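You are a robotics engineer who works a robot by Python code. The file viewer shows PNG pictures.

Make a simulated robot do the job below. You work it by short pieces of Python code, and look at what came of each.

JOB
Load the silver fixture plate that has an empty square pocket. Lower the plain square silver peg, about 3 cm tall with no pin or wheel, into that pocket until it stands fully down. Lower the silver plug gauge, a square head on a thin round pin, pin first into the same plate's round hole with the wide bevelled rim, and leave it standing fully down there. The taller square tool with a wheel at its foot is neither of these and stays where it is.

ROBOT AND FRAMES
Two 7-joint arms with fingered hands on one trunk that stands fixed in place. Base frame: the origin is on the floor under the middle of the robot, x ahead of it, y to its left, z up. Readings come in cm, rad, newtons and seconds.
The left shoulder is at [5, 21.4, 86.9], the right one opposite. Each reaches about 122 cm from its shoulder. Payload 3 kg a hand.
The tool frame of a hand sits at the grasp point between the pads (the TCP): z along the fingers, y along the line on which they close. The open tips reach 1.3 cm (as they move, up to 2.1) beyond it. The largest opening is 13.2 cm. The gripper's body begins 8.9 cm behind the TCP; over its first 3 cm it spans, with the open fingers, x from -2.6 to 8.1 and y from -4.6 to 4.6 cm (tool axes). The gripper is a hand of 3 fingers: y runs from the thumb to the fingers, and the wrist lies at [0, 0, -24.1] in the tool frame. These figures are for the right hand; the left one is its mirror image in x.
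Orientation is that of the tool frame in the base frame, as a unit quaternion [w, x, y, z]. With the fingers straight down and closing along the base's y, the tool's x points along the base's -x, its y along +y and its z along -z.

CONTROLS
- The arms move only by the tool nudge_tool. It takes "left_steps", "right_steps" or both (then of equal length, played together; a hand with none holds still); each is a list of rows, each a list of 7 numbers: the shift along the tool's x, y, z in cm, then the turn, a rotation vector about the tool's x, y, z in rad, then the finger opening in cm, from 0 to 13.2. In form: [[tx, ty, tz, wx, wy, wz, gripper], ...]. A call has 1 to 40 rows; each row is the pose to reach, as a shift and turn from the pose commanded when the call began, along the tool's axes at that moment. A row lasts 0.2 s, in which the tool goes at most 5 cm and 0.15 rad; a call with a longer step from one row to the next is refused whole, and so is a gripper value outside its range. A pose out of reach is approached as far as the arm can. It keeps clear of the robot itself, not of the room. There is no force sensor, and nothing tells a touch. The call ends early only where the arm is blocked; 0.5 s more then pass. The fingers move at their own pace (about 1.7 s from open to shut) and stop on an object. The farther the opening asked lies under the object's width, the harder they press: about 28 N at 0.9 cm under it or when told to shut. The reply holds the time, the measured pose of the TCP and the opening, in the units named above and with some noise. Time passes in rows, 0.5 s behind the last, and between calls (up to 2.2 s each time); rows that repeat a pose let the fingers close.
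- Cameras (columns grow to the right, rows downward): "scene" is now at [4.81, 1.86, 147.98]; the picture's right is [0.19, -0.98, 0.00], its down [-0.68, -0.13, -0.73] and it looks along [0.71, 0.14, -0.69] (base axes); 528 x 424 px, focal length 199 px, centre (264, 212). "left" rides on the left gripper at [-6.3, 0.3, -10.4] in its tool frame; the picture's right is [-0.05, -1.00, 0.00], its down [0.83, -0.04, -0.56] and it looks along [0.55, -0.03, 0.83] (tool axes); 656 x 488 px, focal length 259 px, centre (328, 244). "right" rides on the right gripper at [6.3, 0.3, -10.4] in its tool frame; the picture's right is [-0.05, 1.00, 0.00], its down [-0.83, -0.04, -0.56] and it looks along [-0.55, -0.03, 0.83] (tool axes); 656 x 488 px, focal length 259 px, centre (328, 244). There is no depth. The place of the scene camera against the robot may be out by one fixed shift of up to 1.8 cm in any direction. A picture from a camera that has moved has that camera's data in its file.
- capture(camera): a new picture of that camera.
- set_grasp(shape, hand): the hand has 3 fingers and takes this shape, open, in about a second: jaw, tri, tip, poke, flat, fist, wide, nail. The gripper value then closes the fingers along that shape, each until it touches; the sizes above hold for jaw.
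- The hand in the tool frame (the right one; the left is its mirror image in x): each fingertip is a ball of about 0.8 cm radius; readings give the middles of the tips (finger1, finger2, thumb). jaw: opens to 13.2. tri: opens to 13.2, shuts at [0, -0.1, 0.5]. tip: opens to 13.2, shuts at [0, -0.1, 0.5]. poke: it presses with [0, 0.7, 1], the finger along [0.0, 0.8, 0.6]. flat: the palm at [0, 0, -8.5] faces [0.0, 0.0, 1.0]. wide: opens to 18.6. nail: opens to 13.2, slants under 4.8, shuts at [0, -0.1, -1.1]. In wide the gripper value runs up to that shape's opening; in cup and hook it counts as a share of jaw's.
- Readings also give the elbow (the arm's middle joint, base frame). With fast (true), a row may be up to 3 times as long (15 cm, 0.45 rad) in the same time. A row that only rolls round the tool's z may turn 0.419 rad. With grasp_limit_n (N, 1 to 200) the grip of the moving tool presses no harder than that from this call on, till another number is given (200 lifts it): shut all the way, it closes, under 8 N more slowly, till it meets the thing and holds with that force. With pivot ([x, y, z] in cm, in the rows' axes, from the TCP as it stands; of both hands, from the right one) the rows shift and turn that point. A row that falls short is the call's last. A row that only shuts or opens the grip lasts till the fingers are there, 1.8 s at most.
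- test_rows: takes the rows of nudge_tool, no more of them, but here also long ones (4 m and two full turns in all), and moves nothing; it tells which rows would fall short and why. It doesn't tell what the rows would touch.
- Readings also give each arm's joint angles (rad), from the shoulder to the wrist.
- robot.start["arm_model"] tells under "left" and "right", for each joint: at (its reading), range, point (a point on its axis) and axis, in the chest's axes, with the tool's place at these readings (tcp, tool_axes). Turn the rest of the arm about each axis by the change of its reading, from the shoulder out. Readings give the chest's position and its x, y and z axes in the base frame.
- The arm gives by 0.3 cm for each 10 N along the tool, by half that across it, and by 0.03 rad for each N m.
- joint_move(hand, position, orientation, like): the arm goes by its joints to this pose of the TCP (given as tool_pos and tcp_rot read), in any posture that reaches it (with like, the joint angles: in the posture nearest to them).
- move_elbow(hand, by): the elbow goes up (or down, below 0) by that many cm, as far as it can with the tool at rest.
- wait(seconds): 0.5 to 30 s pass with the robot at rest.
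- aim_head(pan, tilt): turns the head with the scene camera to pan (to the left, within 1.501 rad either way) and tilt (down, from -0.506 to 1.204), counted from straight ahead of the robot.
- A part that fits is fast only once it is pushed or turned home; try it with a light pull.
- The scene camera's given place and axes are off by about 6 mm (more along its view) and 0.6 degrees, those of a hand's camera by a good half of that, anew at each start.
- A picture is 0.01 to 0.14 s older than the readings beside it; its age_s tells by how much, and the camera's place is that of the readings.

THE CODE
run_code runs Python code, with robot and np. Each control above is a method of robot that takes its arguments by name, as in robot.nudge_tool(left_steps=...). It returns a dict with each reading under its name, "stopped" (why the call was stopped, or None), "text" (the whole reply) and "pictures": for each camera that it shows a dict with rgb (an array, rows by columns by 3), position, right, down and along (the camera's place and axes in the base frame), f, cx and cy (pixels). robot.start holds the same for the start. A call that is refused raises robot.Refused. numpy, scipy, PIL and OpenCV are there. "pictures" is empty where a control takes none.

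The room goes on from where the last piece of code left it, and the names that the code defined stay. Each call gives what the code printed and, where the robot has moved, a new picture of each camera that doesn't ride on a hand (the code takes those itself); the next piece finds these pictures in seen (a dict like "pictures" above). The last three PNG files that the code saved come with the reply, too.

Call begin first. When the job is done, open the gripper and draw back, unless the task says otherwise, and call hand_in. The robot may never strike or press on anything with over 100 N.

Request:
begin()

```text
The code runs in /workdir/runs/start0.
clock: 0.0
left_tool_pos: [55.29, 30.39, 112.89]
left_tcp_rot: [0.0, -0.046, 0.999, 0.001]
left_finger_gap: 13.2
left_shape: jaw
left_fingertips: [[-1.23, 7.38, 0.47], [1.31, 7.43, 0.5], [0.0, -7.5, 0.43]]
left_joint angles: [0.173, 0.099, 0.003, 0.298, -0.007, 0.55, 1.491]
left_elbow: [30.6, 26.2, 145.53]
right_tool_pos: [60.74, -17.45, 109.63]
right_tcp_rot: [0.0, -0.047, 0.999, 0.0]
right_finger_gap: 13.22
right_shape: jaw
right_fingertips: [[1.16, 7.39, 0.5], [-1.15, 7.41, 0.54], [0.01, -7.51, 0.37]]
right_joint angles: [-0.087, 0.143, 0.012, 0.274, -0.021, 0.538, -1.587]
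right_elbow: [35.95, -19.16, 143.32]
chest position: [0.04, -0.07, 95.43]
chest axes: [[1.0, 0.0, 0.0], [0.0, 1.0, 0.0], [0.0, 0.0, 1.0]]
head pan, tilt: [0.188, 0.759]
at 0 s; pictures: scene
```

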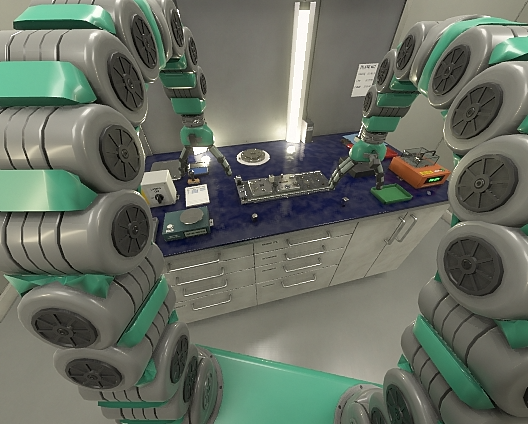

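```python
from PIL import Image
import cv2
def save(p,name,s=2,crop=None):
    im=Image.fromarray(np.asarray(p['rgb']).astype(np.uint8))
    if crop: im=im.crop(crop)
    im=im.resize((int(im.width*s),int(im.height*s)),Image.LANCZOS); im.save(name)
print(robot.start.keys())
print(robot.start['arm_model'])
ps={}
for c in ['scene','left','right']:
    r=robot.capture(camera=c); ps[c]=r['pictures'][c]
    print(c,{k:v for k,v in ps[c].items() if k!='rgb'})
save(ps['scene'],'s.png',5,(140,120,460,260))
save(ps['left'],'l.png');save(ps['right'],'r.png')
print(r['text'])
```

```text
dict_keys(['stopped', 'text', 'clock', 'left_tool_pos', 'left_tcp_rot', 'left_finger_gap', 'left_shape', 'left_fingertips', 'left_joint angles', 'left_elbow', 'right_tool_pos', 'right_tcp_rot', 'right_finger_gap', 'right_shape', 'right_fingertips', 'right_joint angles', 'right_elbow', 'chest position', 'chest axes', 'head pan, tilt', 'pictures', 'arm_model'])
{'left': {'at': [0.17279, 0.10018, 0.00332, 0.29775, -0.00628, 0.55013, 1.48964], 'range': [[-2.46091, 2.46091], [-0.41888, 0.64577], [-0.62832, 0.62832], [-0.29671, 0.64577], [-2.86234, 2.86234], [-0.68068, 0.68068], [-3.00197, 3.00197]], 'point': [[5.0, 21.38, -8.5], [7.23, 21.76, 14.96], [11.65, 22.56, 29.43], [30.8, 26.08, 50.45], [38.24, 27.4, 51.05], [55.21, 30.4, 41.67], [55.21, 30.4, 35.67]], 'axis': [[0.0, 0.0, 1.0], [-0.5157, 2.9553, 0.0], [-1.8818, -0.3284, 0.5923], [-0.6954, 3.939, -0.0256], [-0.9816, -0.1738, -0.079], [-0.523, 2.9541, -0.0002], [0.0003, 0.0001, 1.0]], 'slides': [False, False, False, False, False, False, False], 'tcp': [55.2, 30.4, 17.53], 'tool_axes': [[-0.9956, -0.094, 0.0003], [-0.094, 0.9956, -0.0001], [-0.0003, -0.0001, -1.0]]}, 'right': {'at': [-0.08814, 0.14294, 0.01152, 0.27437, -0.02112, 0.53843, -1.58738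], 'range': [[-2.46091, 2.46091], [-0.41888, 0.64577], [-0.62832, 0.62832], [-0.29671, 0.64577], [-2.86234, 2.86234], [-0.68068, 0.68068], [-3.00197, 3.00197]], 'point': [[5.0, -21.37, -8.5], [8.2, -21.09, 14.77], [14.49, -20.63, 28.55], [35.98, -19.34, 47.82], [43.53, -18.76, 48.15], [60.57, -17.43, 38.34], [60.56, -17.43, 32.34]], 'axis': [[0.0, 0.0, -1.0], [-0.2638, 2.9884, 0.0], [1.8119, 0.16, -0.8316], [-0.3134, 3.9868, 0.0841], [0.996, 0.0774, 0.0442], [-0.2323, 2.991, -0.0003], [-0.0002, -0.0001, -1.0]], 'slides': [False, False, False, False, False, False, False], 'tcp': [60.56, -17.44, 14.21], 'tool_axes': [[-0.9956, -0.0939, 0.0002], [-0.0939, 0.9956, -0.0001], [-0.0002, -0.0001, -1.0]]}}
scene {'position': array([  4.81,   1.86, 147.98]), 'right': array([ 0.1866, -0.9824,  0.    ]), 'down': array([-0.676 , -0.1284, -0.7257]), 'along': array([ 0.7129,  0.1354, -0.6881]), 'f': 199.4, 'cx': 264.0, 'cy': 212.0, 'age_s': 0.052}
left {'position': array([ 61.47,  31.4 , 123.18]), 'right': array([ 0.1462, -0.9892,  0.0021]), 'down': array([-0.8225, -0.1204,  0.5558]), 'along': array([-0.5496, -0.0829, -0.8313]), 'f': 259.1, 'cx': 328.0, 'cy': 244.0, 'age_s': 0.019}
right {'position': array([ 54.32, -17.76, 119.92]), 'right': array([-4.270e-02,  9.991e-01,  8.000e-04]), 'down': array([0.8312, 0.0351, 0.5549]), 'along': array([ 0.5543,  0.0244, -0.832 ]), 'f': 259.1, 'cx': 328.0, 'cy': 244.0, 'age_s': 0.042}
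taken
at 0 s; pictures: s.png, l.png, r.png
```

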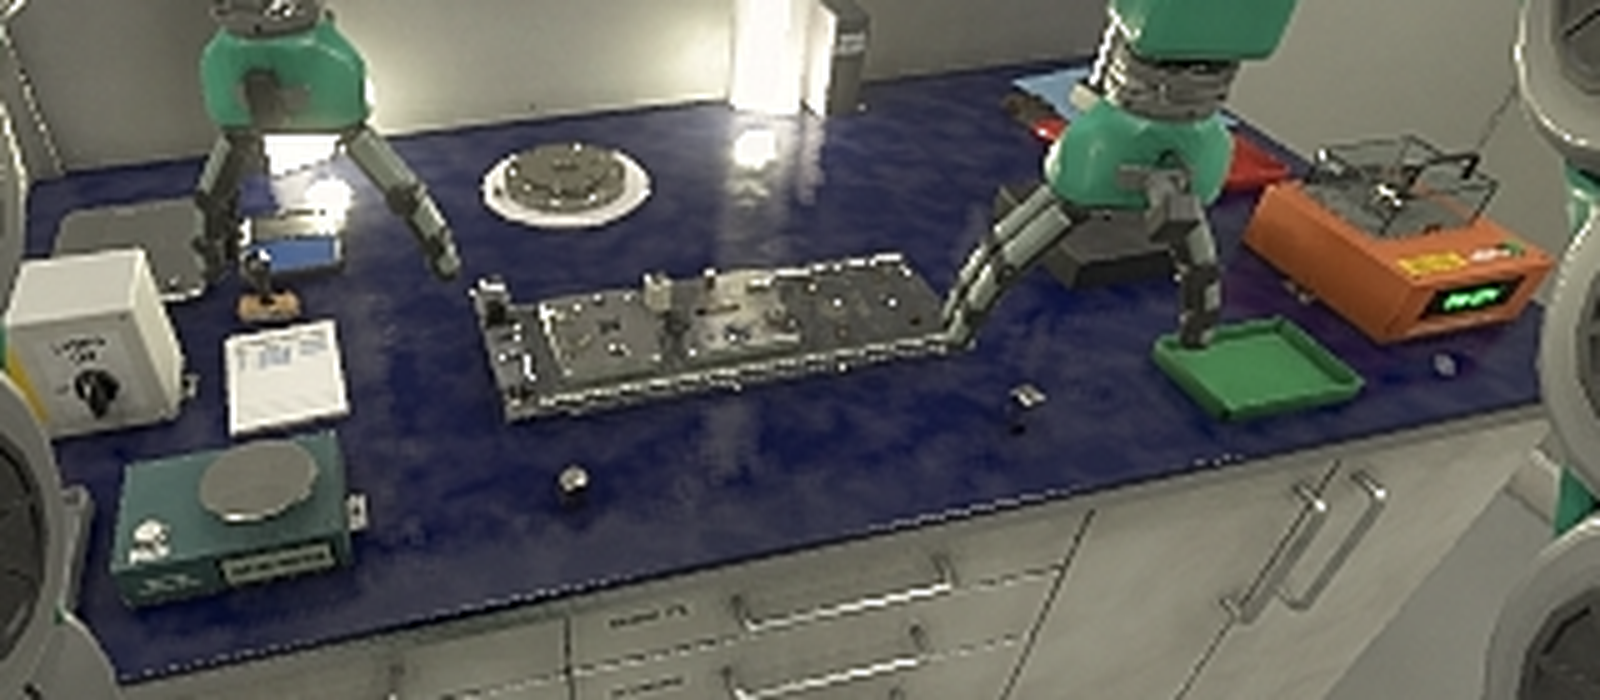

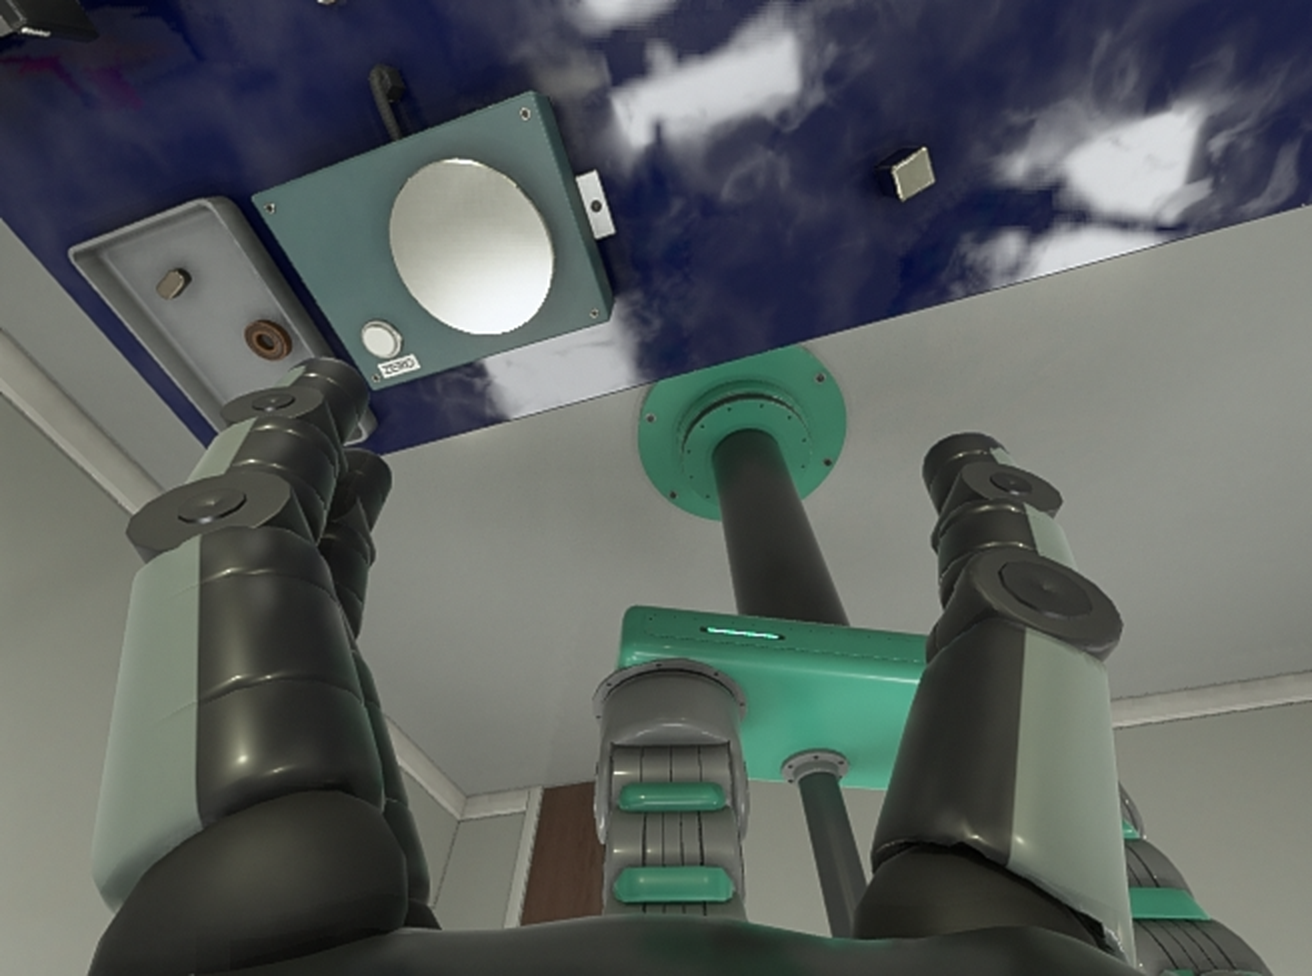

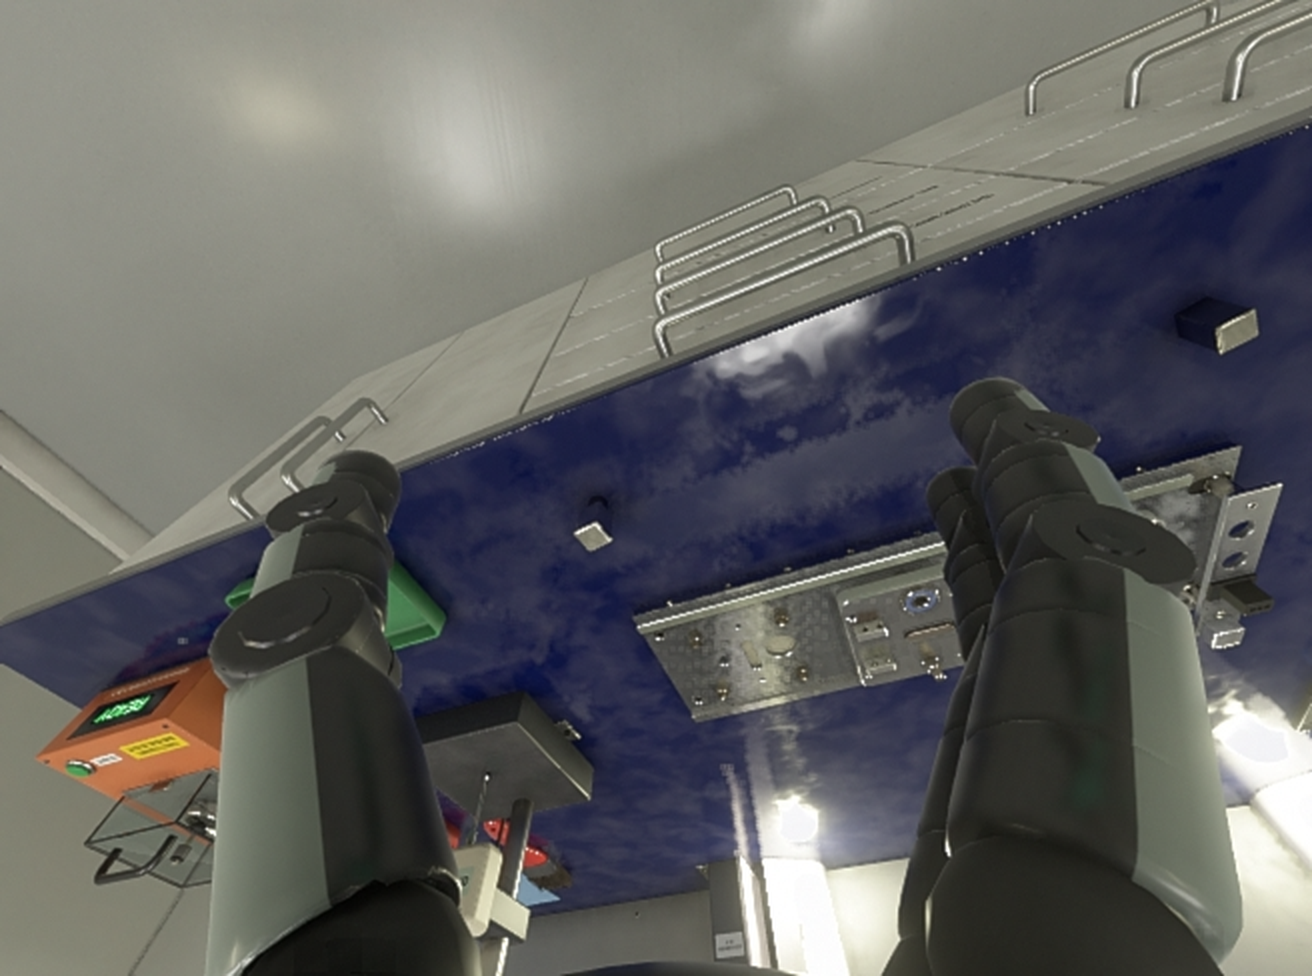

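```python
from scipy.spatial.transform import Rotation as Rot
np.set_printoptions(precision=3,suppress=True)
def ray(p,u,v):
    d=np.array(p['along'])+np.array(p['right'])*(u-p['cx'])/p['f']+np.array(p['down'])*(v-p['cy'])/p['f']
    return np.array(p['position'],float),d/np.linalg.norm(d)
def tri(obs):
    A=np.zeros((3,3));b=np.zeros(3);R=[]
    for p,u,v in obs:
        o,d=ray(p,u,v);M=np.eye(3)-np.outer(d,d);A+=M;b+=M@o;R.append((o,M))
    X=np.linalg.solve(A,b)
    return X,[round(float(np.linalg.norm(M@(X-o))),3) for o,M in R]
def onz(p,u,v,z):
    o,d=ray(p,u,v);return o+d*(z-o[2])/d[2]
def proj(p,X):
    d=np.array(X)-p['position'];z=d@p['along']
    return np.array([p['cx']+p['f']*(d@p['right'])/z,p['cy']+p['f']*(d@p['down'])/z])
print(tri([(ps['left'],456,87.5),(ps['right'],618.5,165.5)]))
print(tri([(ps['left'],456,87.5),(ps['right'],618.5,165.5),(ps['scene'],254.4,215.8)]))
print(tri([(ps['right'],296,267.5),(ps['scene'],345.4,199.4)]))
print(tri([(ps['right'],1240/2,447/2),(ps['scene'],140+505/5,120+418/5)]))
print(tri([(ps['right'],635/2,616/2),(ps['scene'],140+975/5,120+345/5)]))
save(ps['right'],'r.png',5,(280,200,656,380))
print(robot.start['text'])
```

```text
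(array([62.07 , 16.923, 89.359]), [0.037, 0.037])
(array([62.123, 16.883, 89.517]), [0.139, 0.1, 0.178])
(array([ 77.543, -20.974,  91.61 ]), [0.322, 0.322])
(array([70.868, 25.149, 87.399]), [0.192, 0.192])
(array([ 89.404, -17.981,  88.131]), [0.211, 0.211])
clock: 0.0
left_tool_pos: [55.29, 30.39, 112.89]
left_tcp_rot: [0.0, -0.046, 0.999, 0.001]
left_finger_gap: 13.2
left_shape: jaw
left_fingertips: [[-1.23, 7.38, 0.47], [1.31, 7.43, 0.5], [0.0, -7.5, 0.43]]
left_joint angles: [0.173, 0.099, 0.003, 0.298, -0.007, 0.55, 1.491]
left_elbow: [30.6, 26.2, 145.53]
right_tool_pos: [60.74, -17.45, 109.63]
right_tcp_rot: [0.0, -0.047, 0.999, 0.0]
right_finger_gap: 13.22
right_shape: jaw
right_fingertips: [[1.16, 7.39, 0.5], [-1.15, 7.41, 0.54], [0.01, -7.51, 0.37]]
right_joint angles: [-0.087, 0.143, 0.012, 0.274, -0.021, 0.538, -1.587]
right_elbow: [35.95, -19.16, 143.32]
chest position: [0.04, -0.07, 95.43]
chest axes: [[1.0, 0.0, 0.0], [0.0, 1.0, 0.0], [0.0, 0.0, 1.0]]
head pan, tilt: [0.188, 0.759]
at 0 s; pictures: r.png
```

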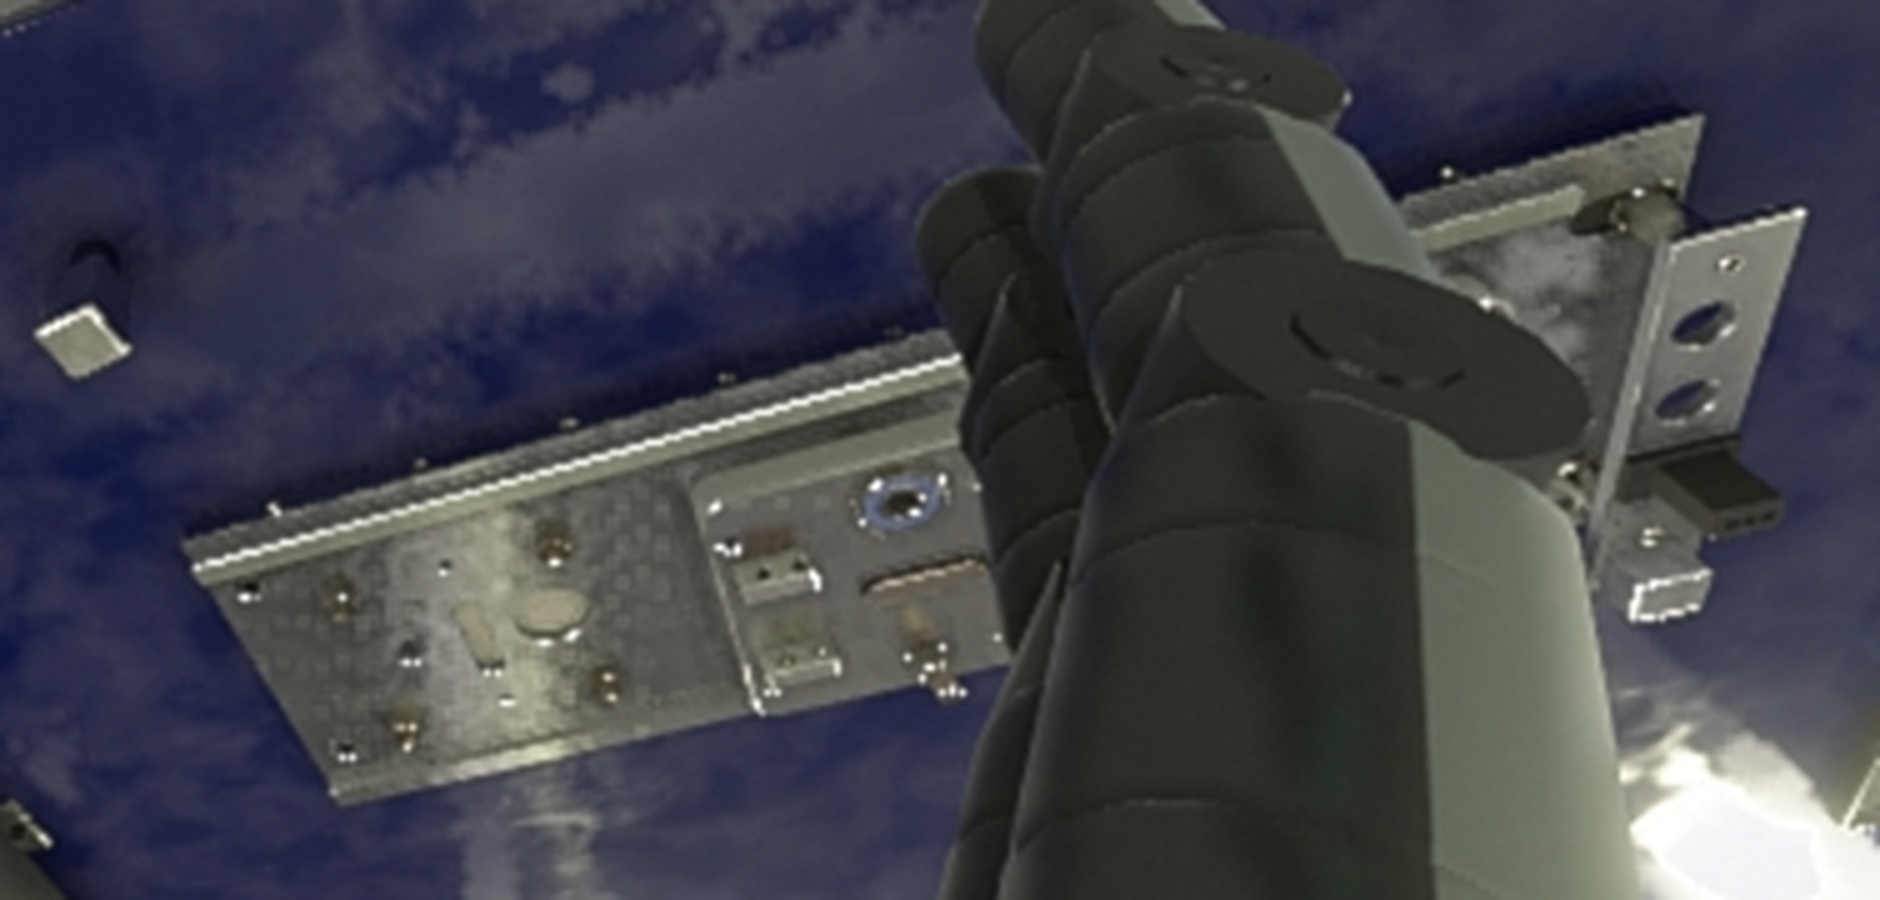

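```python
def q2R(q): return Rot.from_quat([q[1],q[2],q[3],q[0]])
def R2q(R):
    q=R.as_quat();return [float(q[3]),float(q[0]),float(q[1]),float(q[2])]
def down(yaw_deg): # yaw 0: tool x=-X, y=+Y
    return Rot.from_euler('z',yaw_deg,degrees=True)*Rot.from_matrix(np.diag([-1.,1,-1]))
def state(n=1):
    rs=[robot.capture(camera='scene') for i in range(n)]
    return rs
def pose(h,n=3):
    rs=state(n)
    P=np.mean([r[h+'_tool_pos'] for r in rs],0)
    R=Rot.from_quat([q2R(r[h+'_tcp_rot']).as_quat() for r in rs]).mean()
    return P,R
r=robot.capture(camera='scene');print(r.keys())
cmd={h:[np.array(robot.start[h+'_tool_pos']),q2R(robot.start[h+'_tcp_rot']),13.2] for h in ['left','right']}
def mkrows(h,P,R=None,g=None,step=3.0,rstep=0.1,hold=0,ease=True):
    P0,R0,g0=cmd[h]
    if R is None:R=R0
    if g is None:g=g0
    t=R0.inv().apply(np.array(P,float)-P0);w=(R0.inv()*R).as_rotvec()
    n=int(max(1,np.ceil(np.linalg.norm(t)/step),np.ceil(np.linalg.norm(w)/rstep)))
    rows=[[*map(float,t*k/n),*map(float,w*k/n),float(g)] for k in range(1,n+1)]
    return rows+[rows[-1]]*hold,R,g
def go(h,P=None,R=None,g=None,step=3.0,rstep=0.1,hold=1,quiet=False,**kw):
    if P is None:P=cmd[h][0]
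    rows,R,g=mkrows(h,P,R,g,step,rstep,hold)
    assert len(rows)<=40,len(rows)
    r=robot.nudge_tool(**{h+'_steps':rows},**kw)
    cmd[h]=[np.array(P,float),R,g]
    e=np.array(r[h+'_tool_pos'])-cmd[h][0];er=(q2R(r[h+'_tcp_rot'])*R.inv()).as_rotvec()
    if not quiet or r['stopped']: print(h,'pos',r[h+'_tool_pos'],'err',e,'rerr',er,'gap',r[h+'_finger_gap'],'stopped',r['stopped'])
    if r['stopped']: print(r['text'])
    return r
def test(h,P,R=None):
    rows,R,g=mkrows(h,P,R)
    r=robot.test_rows(**{h+'_steps':rows});print(r['text'][:600])
def cap(c): return robot.capture(camera=c)['pictures'][c]
test('left',[88,14,110],down(0))
test('left',[80,5,93],down(0))
test('right',[80,5,93],down(0))
```

```text
dict_keys(['stopped', 'text', 'taken', 'pictures'])
left hand would fall short: row 7, 8, 9, 10, 11, 12, 13 (row 7: joint 6 at its end (1 is at the shoulder); short by 0.5 cm and 0.0 rad; no clear posture reaches the last pose from here; it does with the tool turned by [0.0, -0.524, 0.0] rad about the base axes)
left fingertips at the last pose, as now bent (base frame): [[89.1, 21.5, 109.5], [86.7, 21.5, 109.5], [88.0, 6.6, 109.7]]
every row is in reach
left fingertips at the last pose, as now bent (base frame): [[81.1, 12.4, 92.5], [78.7, 12.4, 92.5], [80.0, -2.5, 92.7]]
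right hand would fall short: row 12 (row 12: joint 6 at its end (1 is at the shoulder); short by 1.9 cm and 0.0 rad; no clear posture reaches the last pose from here; it does with the tool turned by [0.262, 0.0, 0.0] rad about the base axes)
right fingertips at the last pose, as now bent (base frame): [[78.6, 12.4, 92.4], [81.0, 12.4, 92.4], [79.8, -2.5, 92.5]]
at 0 s; pictures: scene
```

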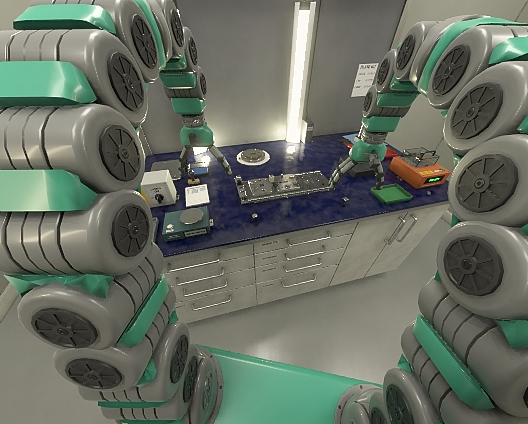

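```python
def tilt(deg,yaw=0): return Rot.from_euler('z',yaw,degrees=True)*Rot.from_euler('y',-deg,degrees=True)*down(0)
test('left',[74,14,106],tilt(30))
go('left',[74,14,106],tilt(30),hold=2)
L1=cap('left');save(L1,'l.png',2.5)
```

```text
every row is in reach
left fingertips at the last pose, as now bent (base frame): [[75.2, 21.4, 106.2], [73.1, 21.4, 105.0], [74.2, 6.5, 105.7]]
left pos [73.95, 14.14, 106.07] err [-0.05  0.14  0.07] rerr [-0.001  0.004  0.002] gap 13.2 stopped None
at 2 s; pictures: scene, l.png
```

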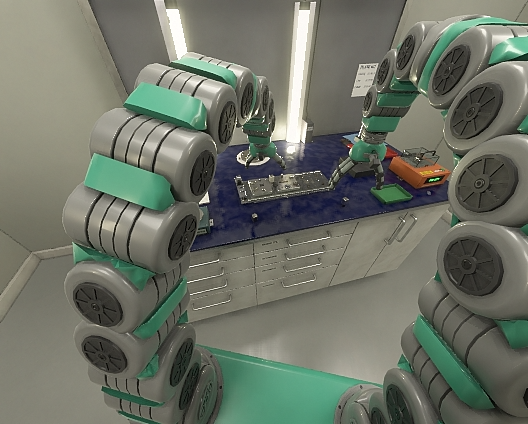

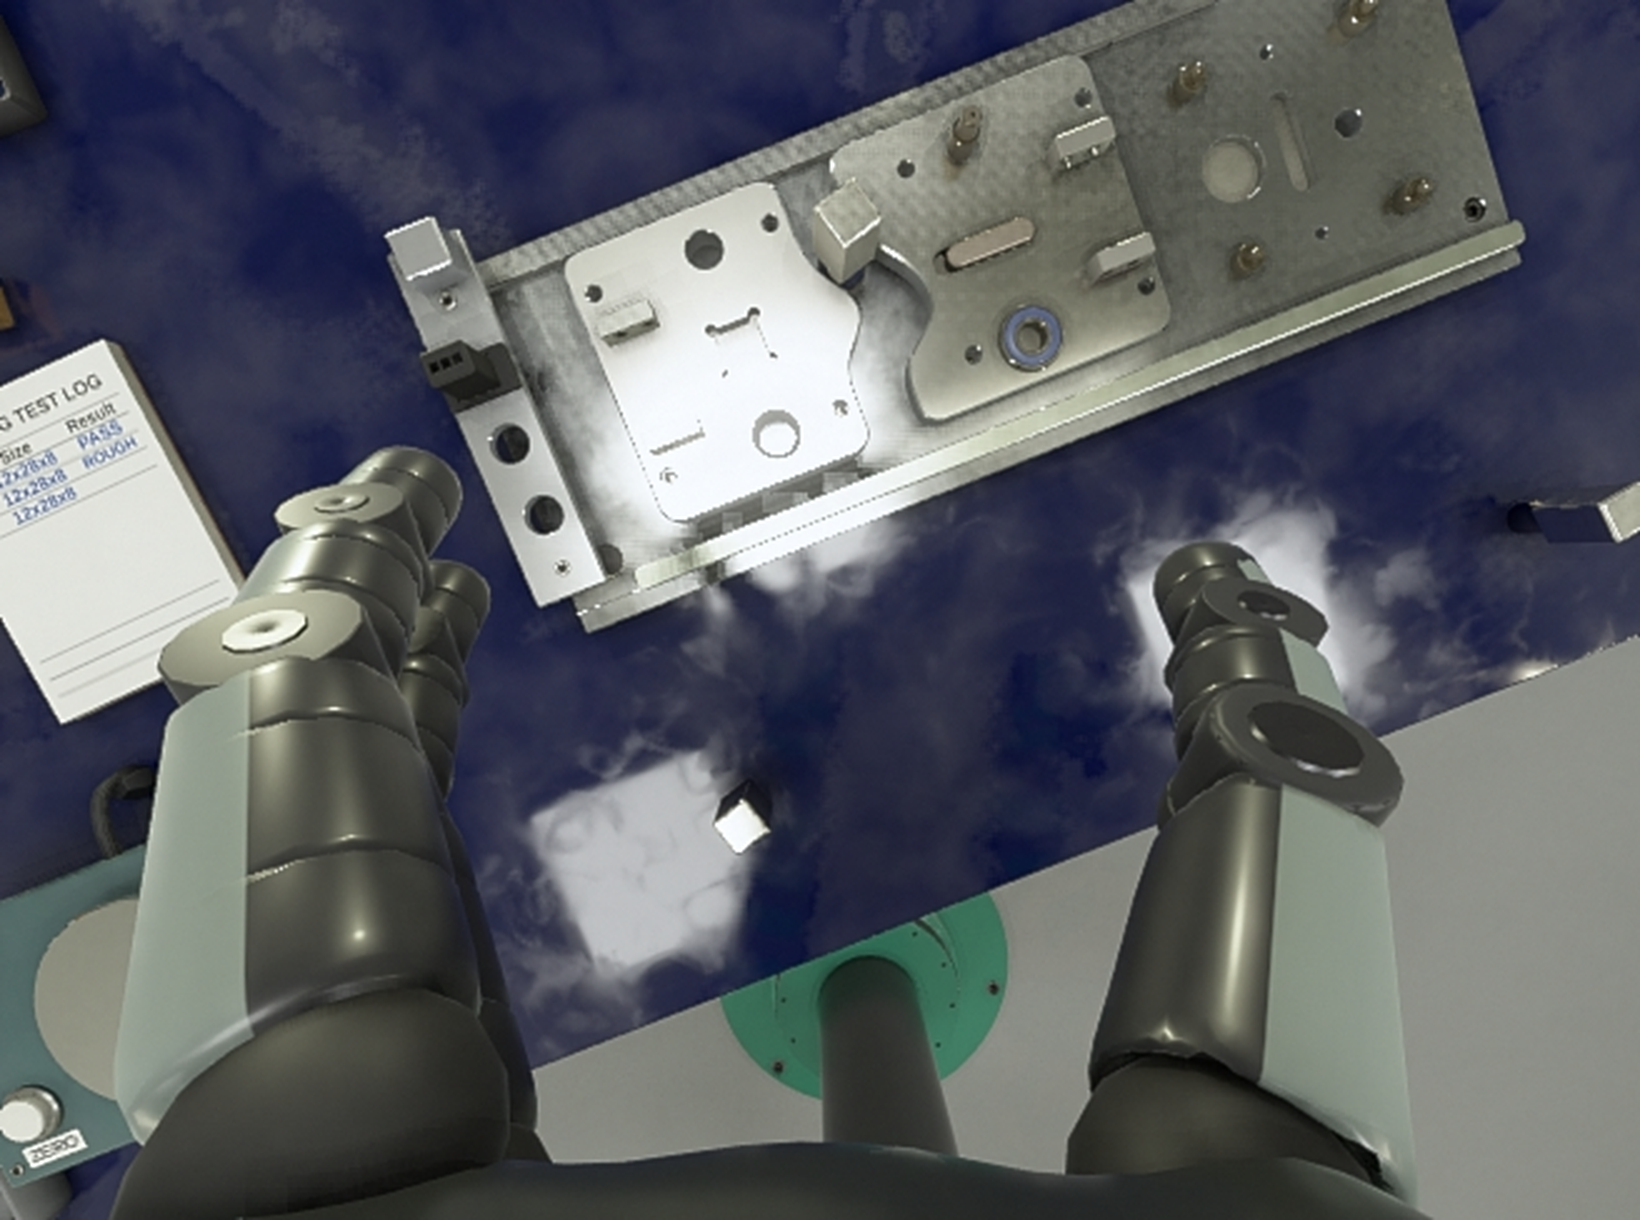

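```python
for n,uv,z in [('pocket',(741,347),88.5),('hole1',(776,433),88.5),('hole2',(703,248),88.5),('tall',(847,210),93),('rackhead',(415,245),93)]:
    print(n,onz(L1,uv[0]/2.5,uv[1]/2.5,z))
go('left',[80,13,101],tilt(15),hold=2)
L2=cap('left');save(L2,'l.png',2.5)
```

```text
pocket [83.765 17.61  88.5  ]
hole1 [80.095 15.897 88.5  ]
hole2 [87.903 19.437 88.5  ]
tall [87.518 13.388 93.   ]
rackhead [85.298 29.209 93.   ]
left pos [79.97, 13.12, 101.13] err [-0.03  0.12  0.13] rerr [-0.003 -0.001  0.006] gap 13.2 stopped None
at 4 s; pictures: scene, l.png
```

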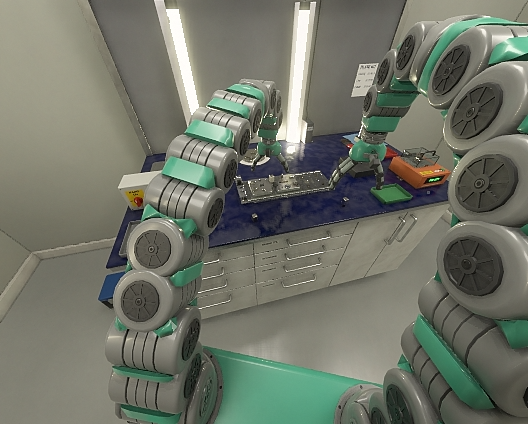

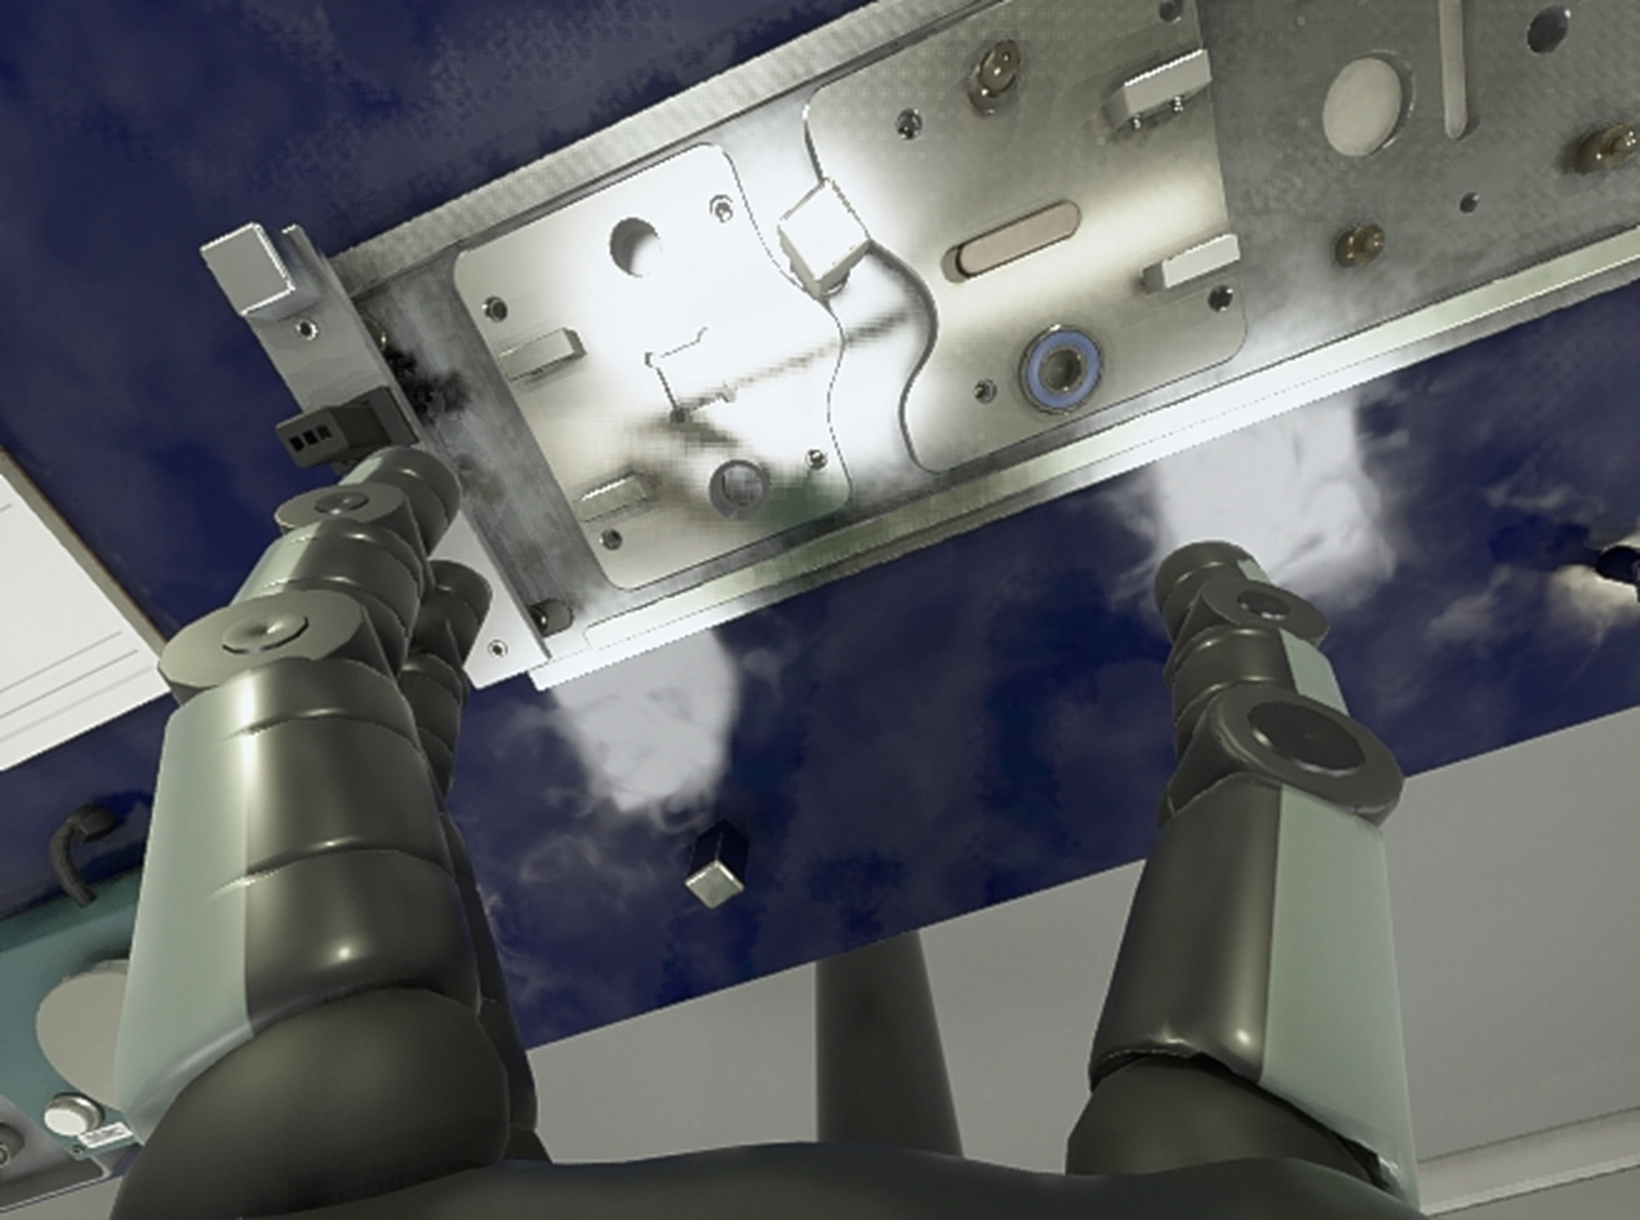

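```python
test('right',[69,-20,98],tilt(10))
go('right',[69,-20,98],tilt(10),hold=2)
R1=cap('right');save(R1,'r.png',2)
u,v=proj(R1,[77.5,-21,89.5]);save(R1,'r2.png',8,(int(u)-50,int(v)-50,int(u)+50,int(v)+50))
```

```text
every row is in reach
right fingertips at the last pose, as now bent (base frame): [[67.7, -12.6, 97.3], [70.1, -12.6, 97.7], [68.9, -27.5, 97.6]]
right pos [68.75, -19.76, 97.72] err [-0.25  0.24 -0.28] rerr [ 0.     0.004 -0.002] gap 13.22 stopped None
at 5 s; pictures: scene, r.png, r2.png
```

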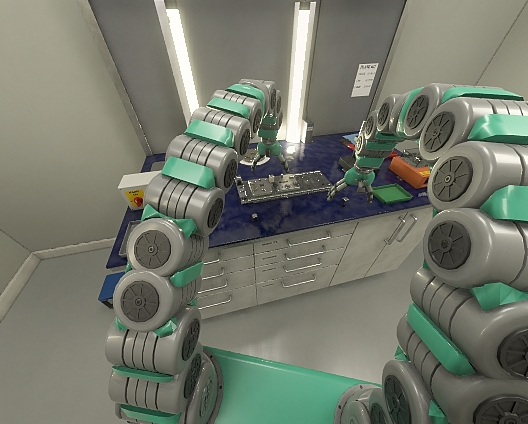

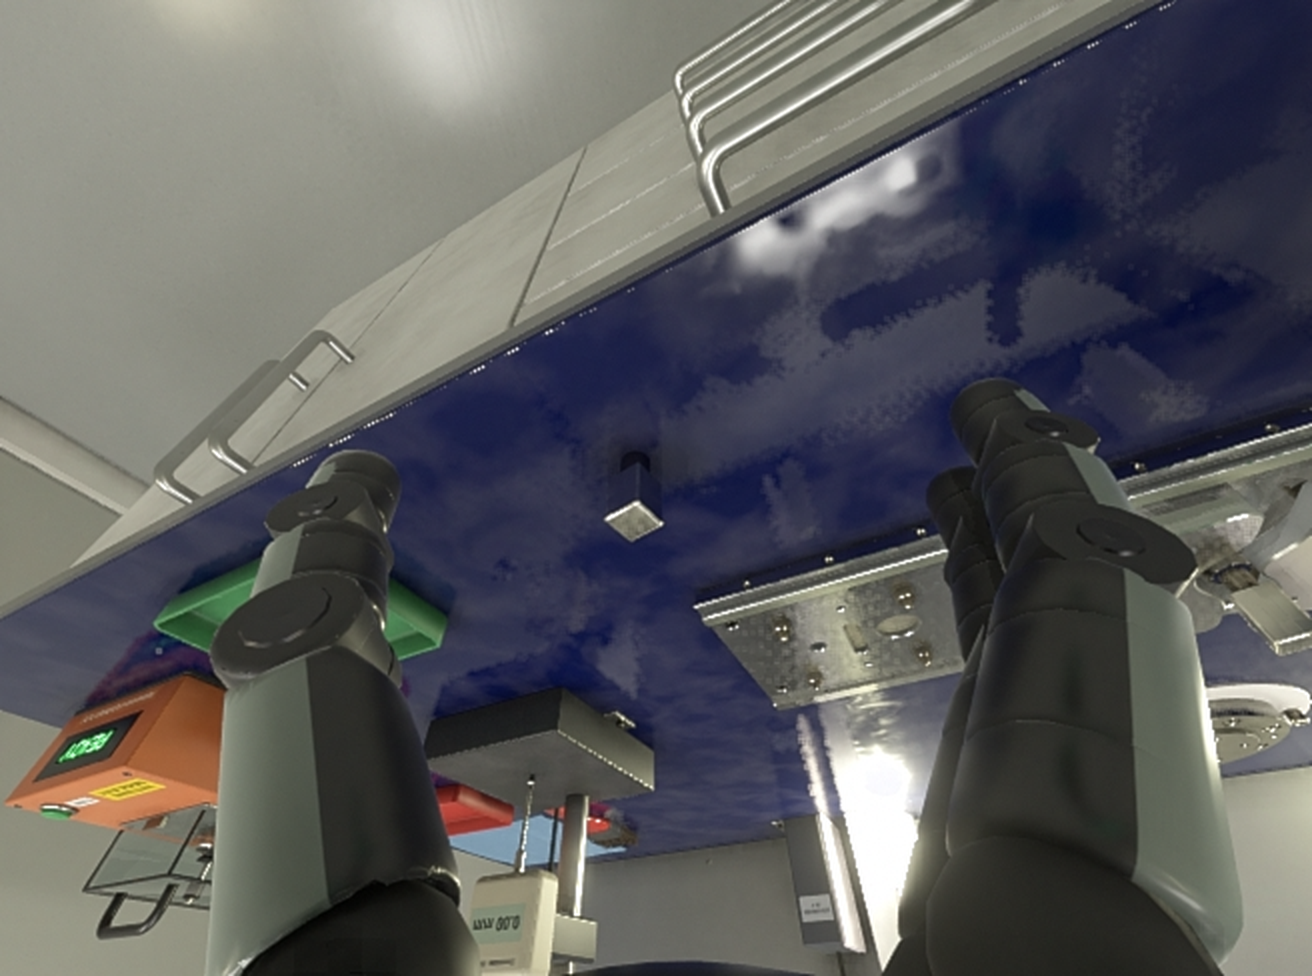

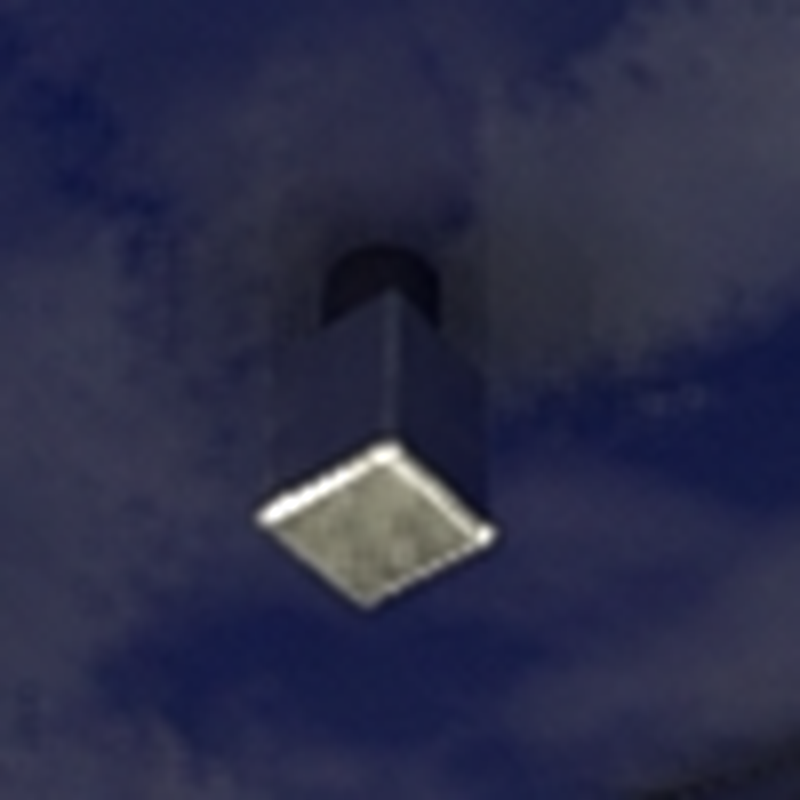

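```python
def state(n=1): return [robot.wait(seconds=0.5) for i in range(n)]
rs=state(6)
for h in ['left','right']:
    print(np.array([r[h+'_tool_pos']+r[h+'_tcp_rot'] for r in rs]))
print(np.array([r['left_joint angles'] for r in rs]))
for i in range(4):
    p=cap('left');print(p['position'],p['along'],p['right'])
c=[onz(L2,u/2.5,v/2.5,89.4) for u,v in [(717,862),(744,887),(714,907),(686,882)]]
print(np.array(c),[np.linalg.norm(c[i]-c[i-1]) for i in range(4)])
u0,v0=[int(a)-50 for a in proj(R1,[77.5,-21,89.5])]
c=[onz(R1,u0+u/8,v0+v/8,91.6) for u,v in [(258,518),(390,443),(497,535),(367,610)]]
print(np.array(c),[np.linalg.norm(c[i]-c[i-1]) for i in range(4)])
print(tri([(R1,u0+378/8,v0+526/8),(ps['right'],296,267.5),(L1,1632/2.5,512/2.5)]))
for n,a,b in [('hole1',(776,433),(739,489)),('hole2',(703,248),(636,247)),('pc',(711,330),(650,358)),('bolt',(593,292),(495,308)),('bolt',(841,408),(817,459)),('tall',(847,210),(825,233))]:
    print(n,tri([(L1,a[0]/2.5,a[1]/2.5),(L2,b[0]/2.5,b[1]/2.5)]))
```

```text
[[ 79.97   13.07  101.13    0.132  -0.002   0.991  -0.002]
 [ 79.97   13.07  101.12    0.132  -0.002   0.991  -0.002]
 [ 79.97   13.07  101.13    0.132  -0.002   0.991  -0.002]
 [ 79.97   13.07  101.12    0.132  -0.002   0.991  -0.002]
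 [ 79.97   13.07  101.13    0.132  -0.002   0.991  -0.002]
 [ 79.97   13.07  101.13    0.132  -0.002   0.991  -0.002]]
[[ 68.74  -19.77   97.76    0.085   0.002   0.996   0.001]
 [ 68.75  -19.77   97.77    0.085   0.002   0.996   0.001]
 [ 68.75  -19.77   97.76    0.085   0.002   0.996   0.001]
 [ 68.74  -19.77   97.77    0.085   0.002   0.996   0.001]
 [ 68.75  -19.77   97.76    0.085   0.002   0.996   0.001]
 [ 68.75  -19.77   97.77    0.085   0.002   0.996   0.001]]
[[ 0.047  0.269 -0.113  0.183  0.126  0.442  1.702]
 [ 0.047  0.269 -0.113  0.183  0.126  0.442  1.702]
 [ 0.047  0.269 -0.113  0.183  0.126  0.442  1.702]
 [ 0.047  0.269 -0.113  0.183  0.126  0.442  1.702]
 [ 0.047  0.269 -0.113  0.183  0.126  0.442  1.702]
 [ 0.047  0.269 -0.113  0.183  0.126  0.442  1.702]]
[ 83.31  13.51 112.74] [-0.316 -0.033 -0.948] [ 0.056 -0.998  0.016]
[ 83.31  13.51 112.74] [-0.316 -0.033 -0.948] [ 0.056 -0.998  0.016]
[ 83.31  13.51 112.74] [-0.316 -0.033 -0.948] [ 0.056 -0.998  0.016]
[ 83.31  13.51 112.74] [-0.316 -0.033 -0.948] [ 0.056 -0.998  0.016]
[[63.723 16.581 89.4  ]
 [62.431 15.382 89.4  ]
 [61.272 16.7   89.4  ]
 [62.594 17.935 89.4  ]] [np.float64(1.763187367486903), np.float64(1.7624056524333196), np.float64(1.7556557805492055), np.float64(1.8097700992371142)]
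[[ 77.118 -22.486  91.6  ]
 [ 76.07  -20.971  91.6  ]
 [ 77.555 -19.916  91.6  ]
 [ 78.709 -21.441  91.6  ]] [np.float64(1.904019217860658), np.float64(1.8418911897417092), np.float64(1.8222479317271145), np.float64(1.9120090533781846)]
(array([ 78.216, -21.334,  90.689]), [0.069, 0.122, 0.066])
hole1 (array([79.917, 15.873, 89.422]), [0.022, 0.022])
hole2 (array([87.342, 19.226, 89.712]), [0.006, 0.006])
pc (array([84.094, 18.86 , 89.511]), [0.055, 0.055])
bolt (array([85.325, 23.819, 89.613]), [0.015, 0.015])
bolt (array([81.12, 13.13, 89.49]), [0.047, 0.047])
tall (array([87.333, 13.377, 93.346]), [0.026, 0.026])
at 8 s; pictures: scene
```

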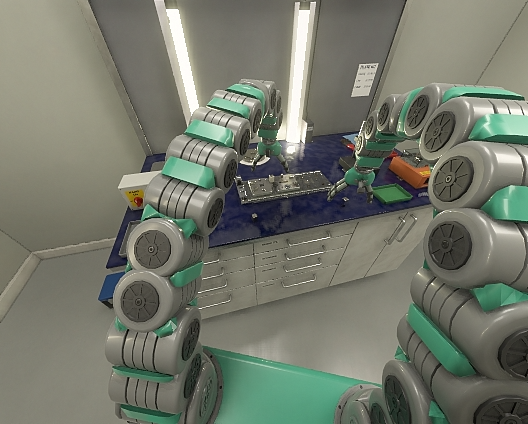

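```python
def t2(h,P,R):
    rows,R,g=mkrows(h,P,R,step=5,rstep=0.15)
    r=robot.test_rows(**{h+'_steps':rows});print(h,P,r['text'].split('\n')[0][:300])
for t in [0,10,20]:
    print('tilt',t)
    t2('left',[83.6,17.5,91],tilt(t,21))
    t2('left',[83.6,17.5,96],tilt(t,21))
    t2('left',[78,-21,90],tilt(t,-54))
    t2('left',[78,-21,90],tilt(t,36))
    t2('right',[80,16,92],tilt(t,21))
    t2('right',[80,16,92],tilt(t,36))
go('left',[76,14,104],tilt(15))
ims=[]
for sh in ['jaw','tri','tip']:
    r=robot.set_grasp(shape=sh,hand='left');cmd['left'][2]=13.2
    r=go('left',g=1.8,hold=3)
    print(sh,r['left_fingertips'],r['left_finger_gap'])
    p=cap('left');ims.append(p['rgb'])
Image.fromarray(np.hstack(ims)).save('l.png')
```

```text
tilt 0
left [83.6, 17.5, 91] every row is in reach
left [83.6, 17.5, 96] left hand would fall short: row 3 (row 3: joint 6 at its end (1 is at the shoulder); short by 1.3 cm and 0.07 rad; no clear posture reaches the last pose from here; it does with the tool turned by [-0.244, -0.087, 0.0] rad about the base axes)
left [78, -21, 90] left hand would fall short: row 6, 7, 8 (row 6: joint 6 at its end (1 is at the shoulder); short by 0.9 cm and 0.017 rad; no clear posture reaches the last pose from here)
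left [78, -21, 90] left hand would fall short: row 6, 7, 8 (row 6: joint 6 at its end (1 is at the shoulder); short by 2.0 cm and 0.035 rad; no clear posture reaches the last pose from here)
right [80, 16, 92] right hand would fall short: row 6, 7, 8 (row 6: the arm would meet the other arm; short by 3.1 cm and 0.035 rad; no clear posture reaches the last pose from here; it does with the tool turned by [-0.209, -0.471, 0.0] rad about the base axes)
right [80, 16, 92] right hand would fall short: row 6, 7, 8 (row 6: the arm would meet the other arm; short by 2.8 cm and 0.052 rad; no clear posture reaches the last pose from here; it does with the tool turned by [-0.087, -0.524, 0.0] rad about the base axes)
tilt 10
left [83.6, 17.5, 91] every row is in reach
left [83.6, 17.5, 96] every row is in reach
left [78, -21, 90] left hand would fall short: row 8 (row 8: the arm would meet the other arm; short by 3.0 cm and 0.07 rad; no clear posture reaches the last pose from here; it does with the tool turned by [-0.262, 0.035, -0.035] rad about the base axes)
left [78, -21, 90] left hand would fall short: row 6, 7, 8 (row 6: the arm would meet the other arm; short by 1.4 cm and 0.017 rad; no clear posture reaches the last pose from here; it does with the tool turned by [-0.506, 0.087, -0.07] rad about the base axes)
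right [80, 16, 92] right hand would fall short: row 6, 7, 8 (row 6: the arm would meet the other arm; short by 1.9 cm and 0.017 rad; no clear posture reaches the last pose from here; it does with the tool turned by [0.471, -0.209, 0.07] rad about the base axes)
right [80, 16, 92] right hand would fall short: row 6, 7, 8 (row 6: the arm would meet the other arm; short by 1.2 cm and 0.017 rad; no clear posture reaches the last pose from here; it does with the tool turned by [-0.419, -0.297, -0.087] rad about the base axes)
tilt 20
left [83.6, 17.5, 91] every row is in reach
left [83.6, 17.5, 96] every row is in reach
left [78, -21, 90] every row is in reach
left [78, -21, 90] left hand would fall short: row 6, 7, 8 (row 6: the arm would meet the other arm; short by 4.4 cm and 0.07 rad; no clear posture reaches the last pose from here; it does with the tool turned by [-0.506, 0.087, -0.122] rad about the base axes)
right [80, 16, 92] right hand would fall short: row 7, 8 (row 7: the arm would meet the other arm; short by 3.0 cm and 0.035 rad; no clear posture reaches the last pose from here; it does with the tool turned by [0.087, -0.244, 0.0] rad about the base axes)
right [80, 16, 92] right hand would fall short: row 7, 8 (row 7: the arm would meet the other arm; short by 2.5 cm and 0.035 rad; no clear posture reaches the last pose from here; it does with the tool turned by [0.157, -0.209, 0.0] rad about the base axes)
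left pos [75.84, 13.96, 104.03] err [-0.16 -0.04  0.03] rerr [-0.007 -0.005  0.005] gap 13.2 stopped None
left pos [75.84, 13.97, 104.02] err [-0.16 -0.03  0.02] rerr [-0.003 -0.003  0.004] gap 1.65 stopped None
jaw [[-1.2, 1.58, 0.52], [1.24, 1.68, 0.44], [0.09, -1.84, 0.3]] 1.65
left pos [75.84, 13.98, 104.02] err [-0.16 -0.02  0.02] rerr [-0.003 -0.003  0.004] gap 1.75 stopped None
tri [[-1.22, 1.69, 0.47], [1.18, 1.73, 0.53], [-0.02, -1.8, 0.43]] 1.75
left pos [75.84, 13.97, 104.02] err [-0.16 -0.03  0.02] rerr [-0.003 -0.003  0.004] gap 1.75 stopped None
tip [[-1.2, 1.75, 0.45], [1.2, 1.69, 0.52], [-0.03, -1.79, 0.36]] 1.75
at 21 s; pictures: scene, l.png
```

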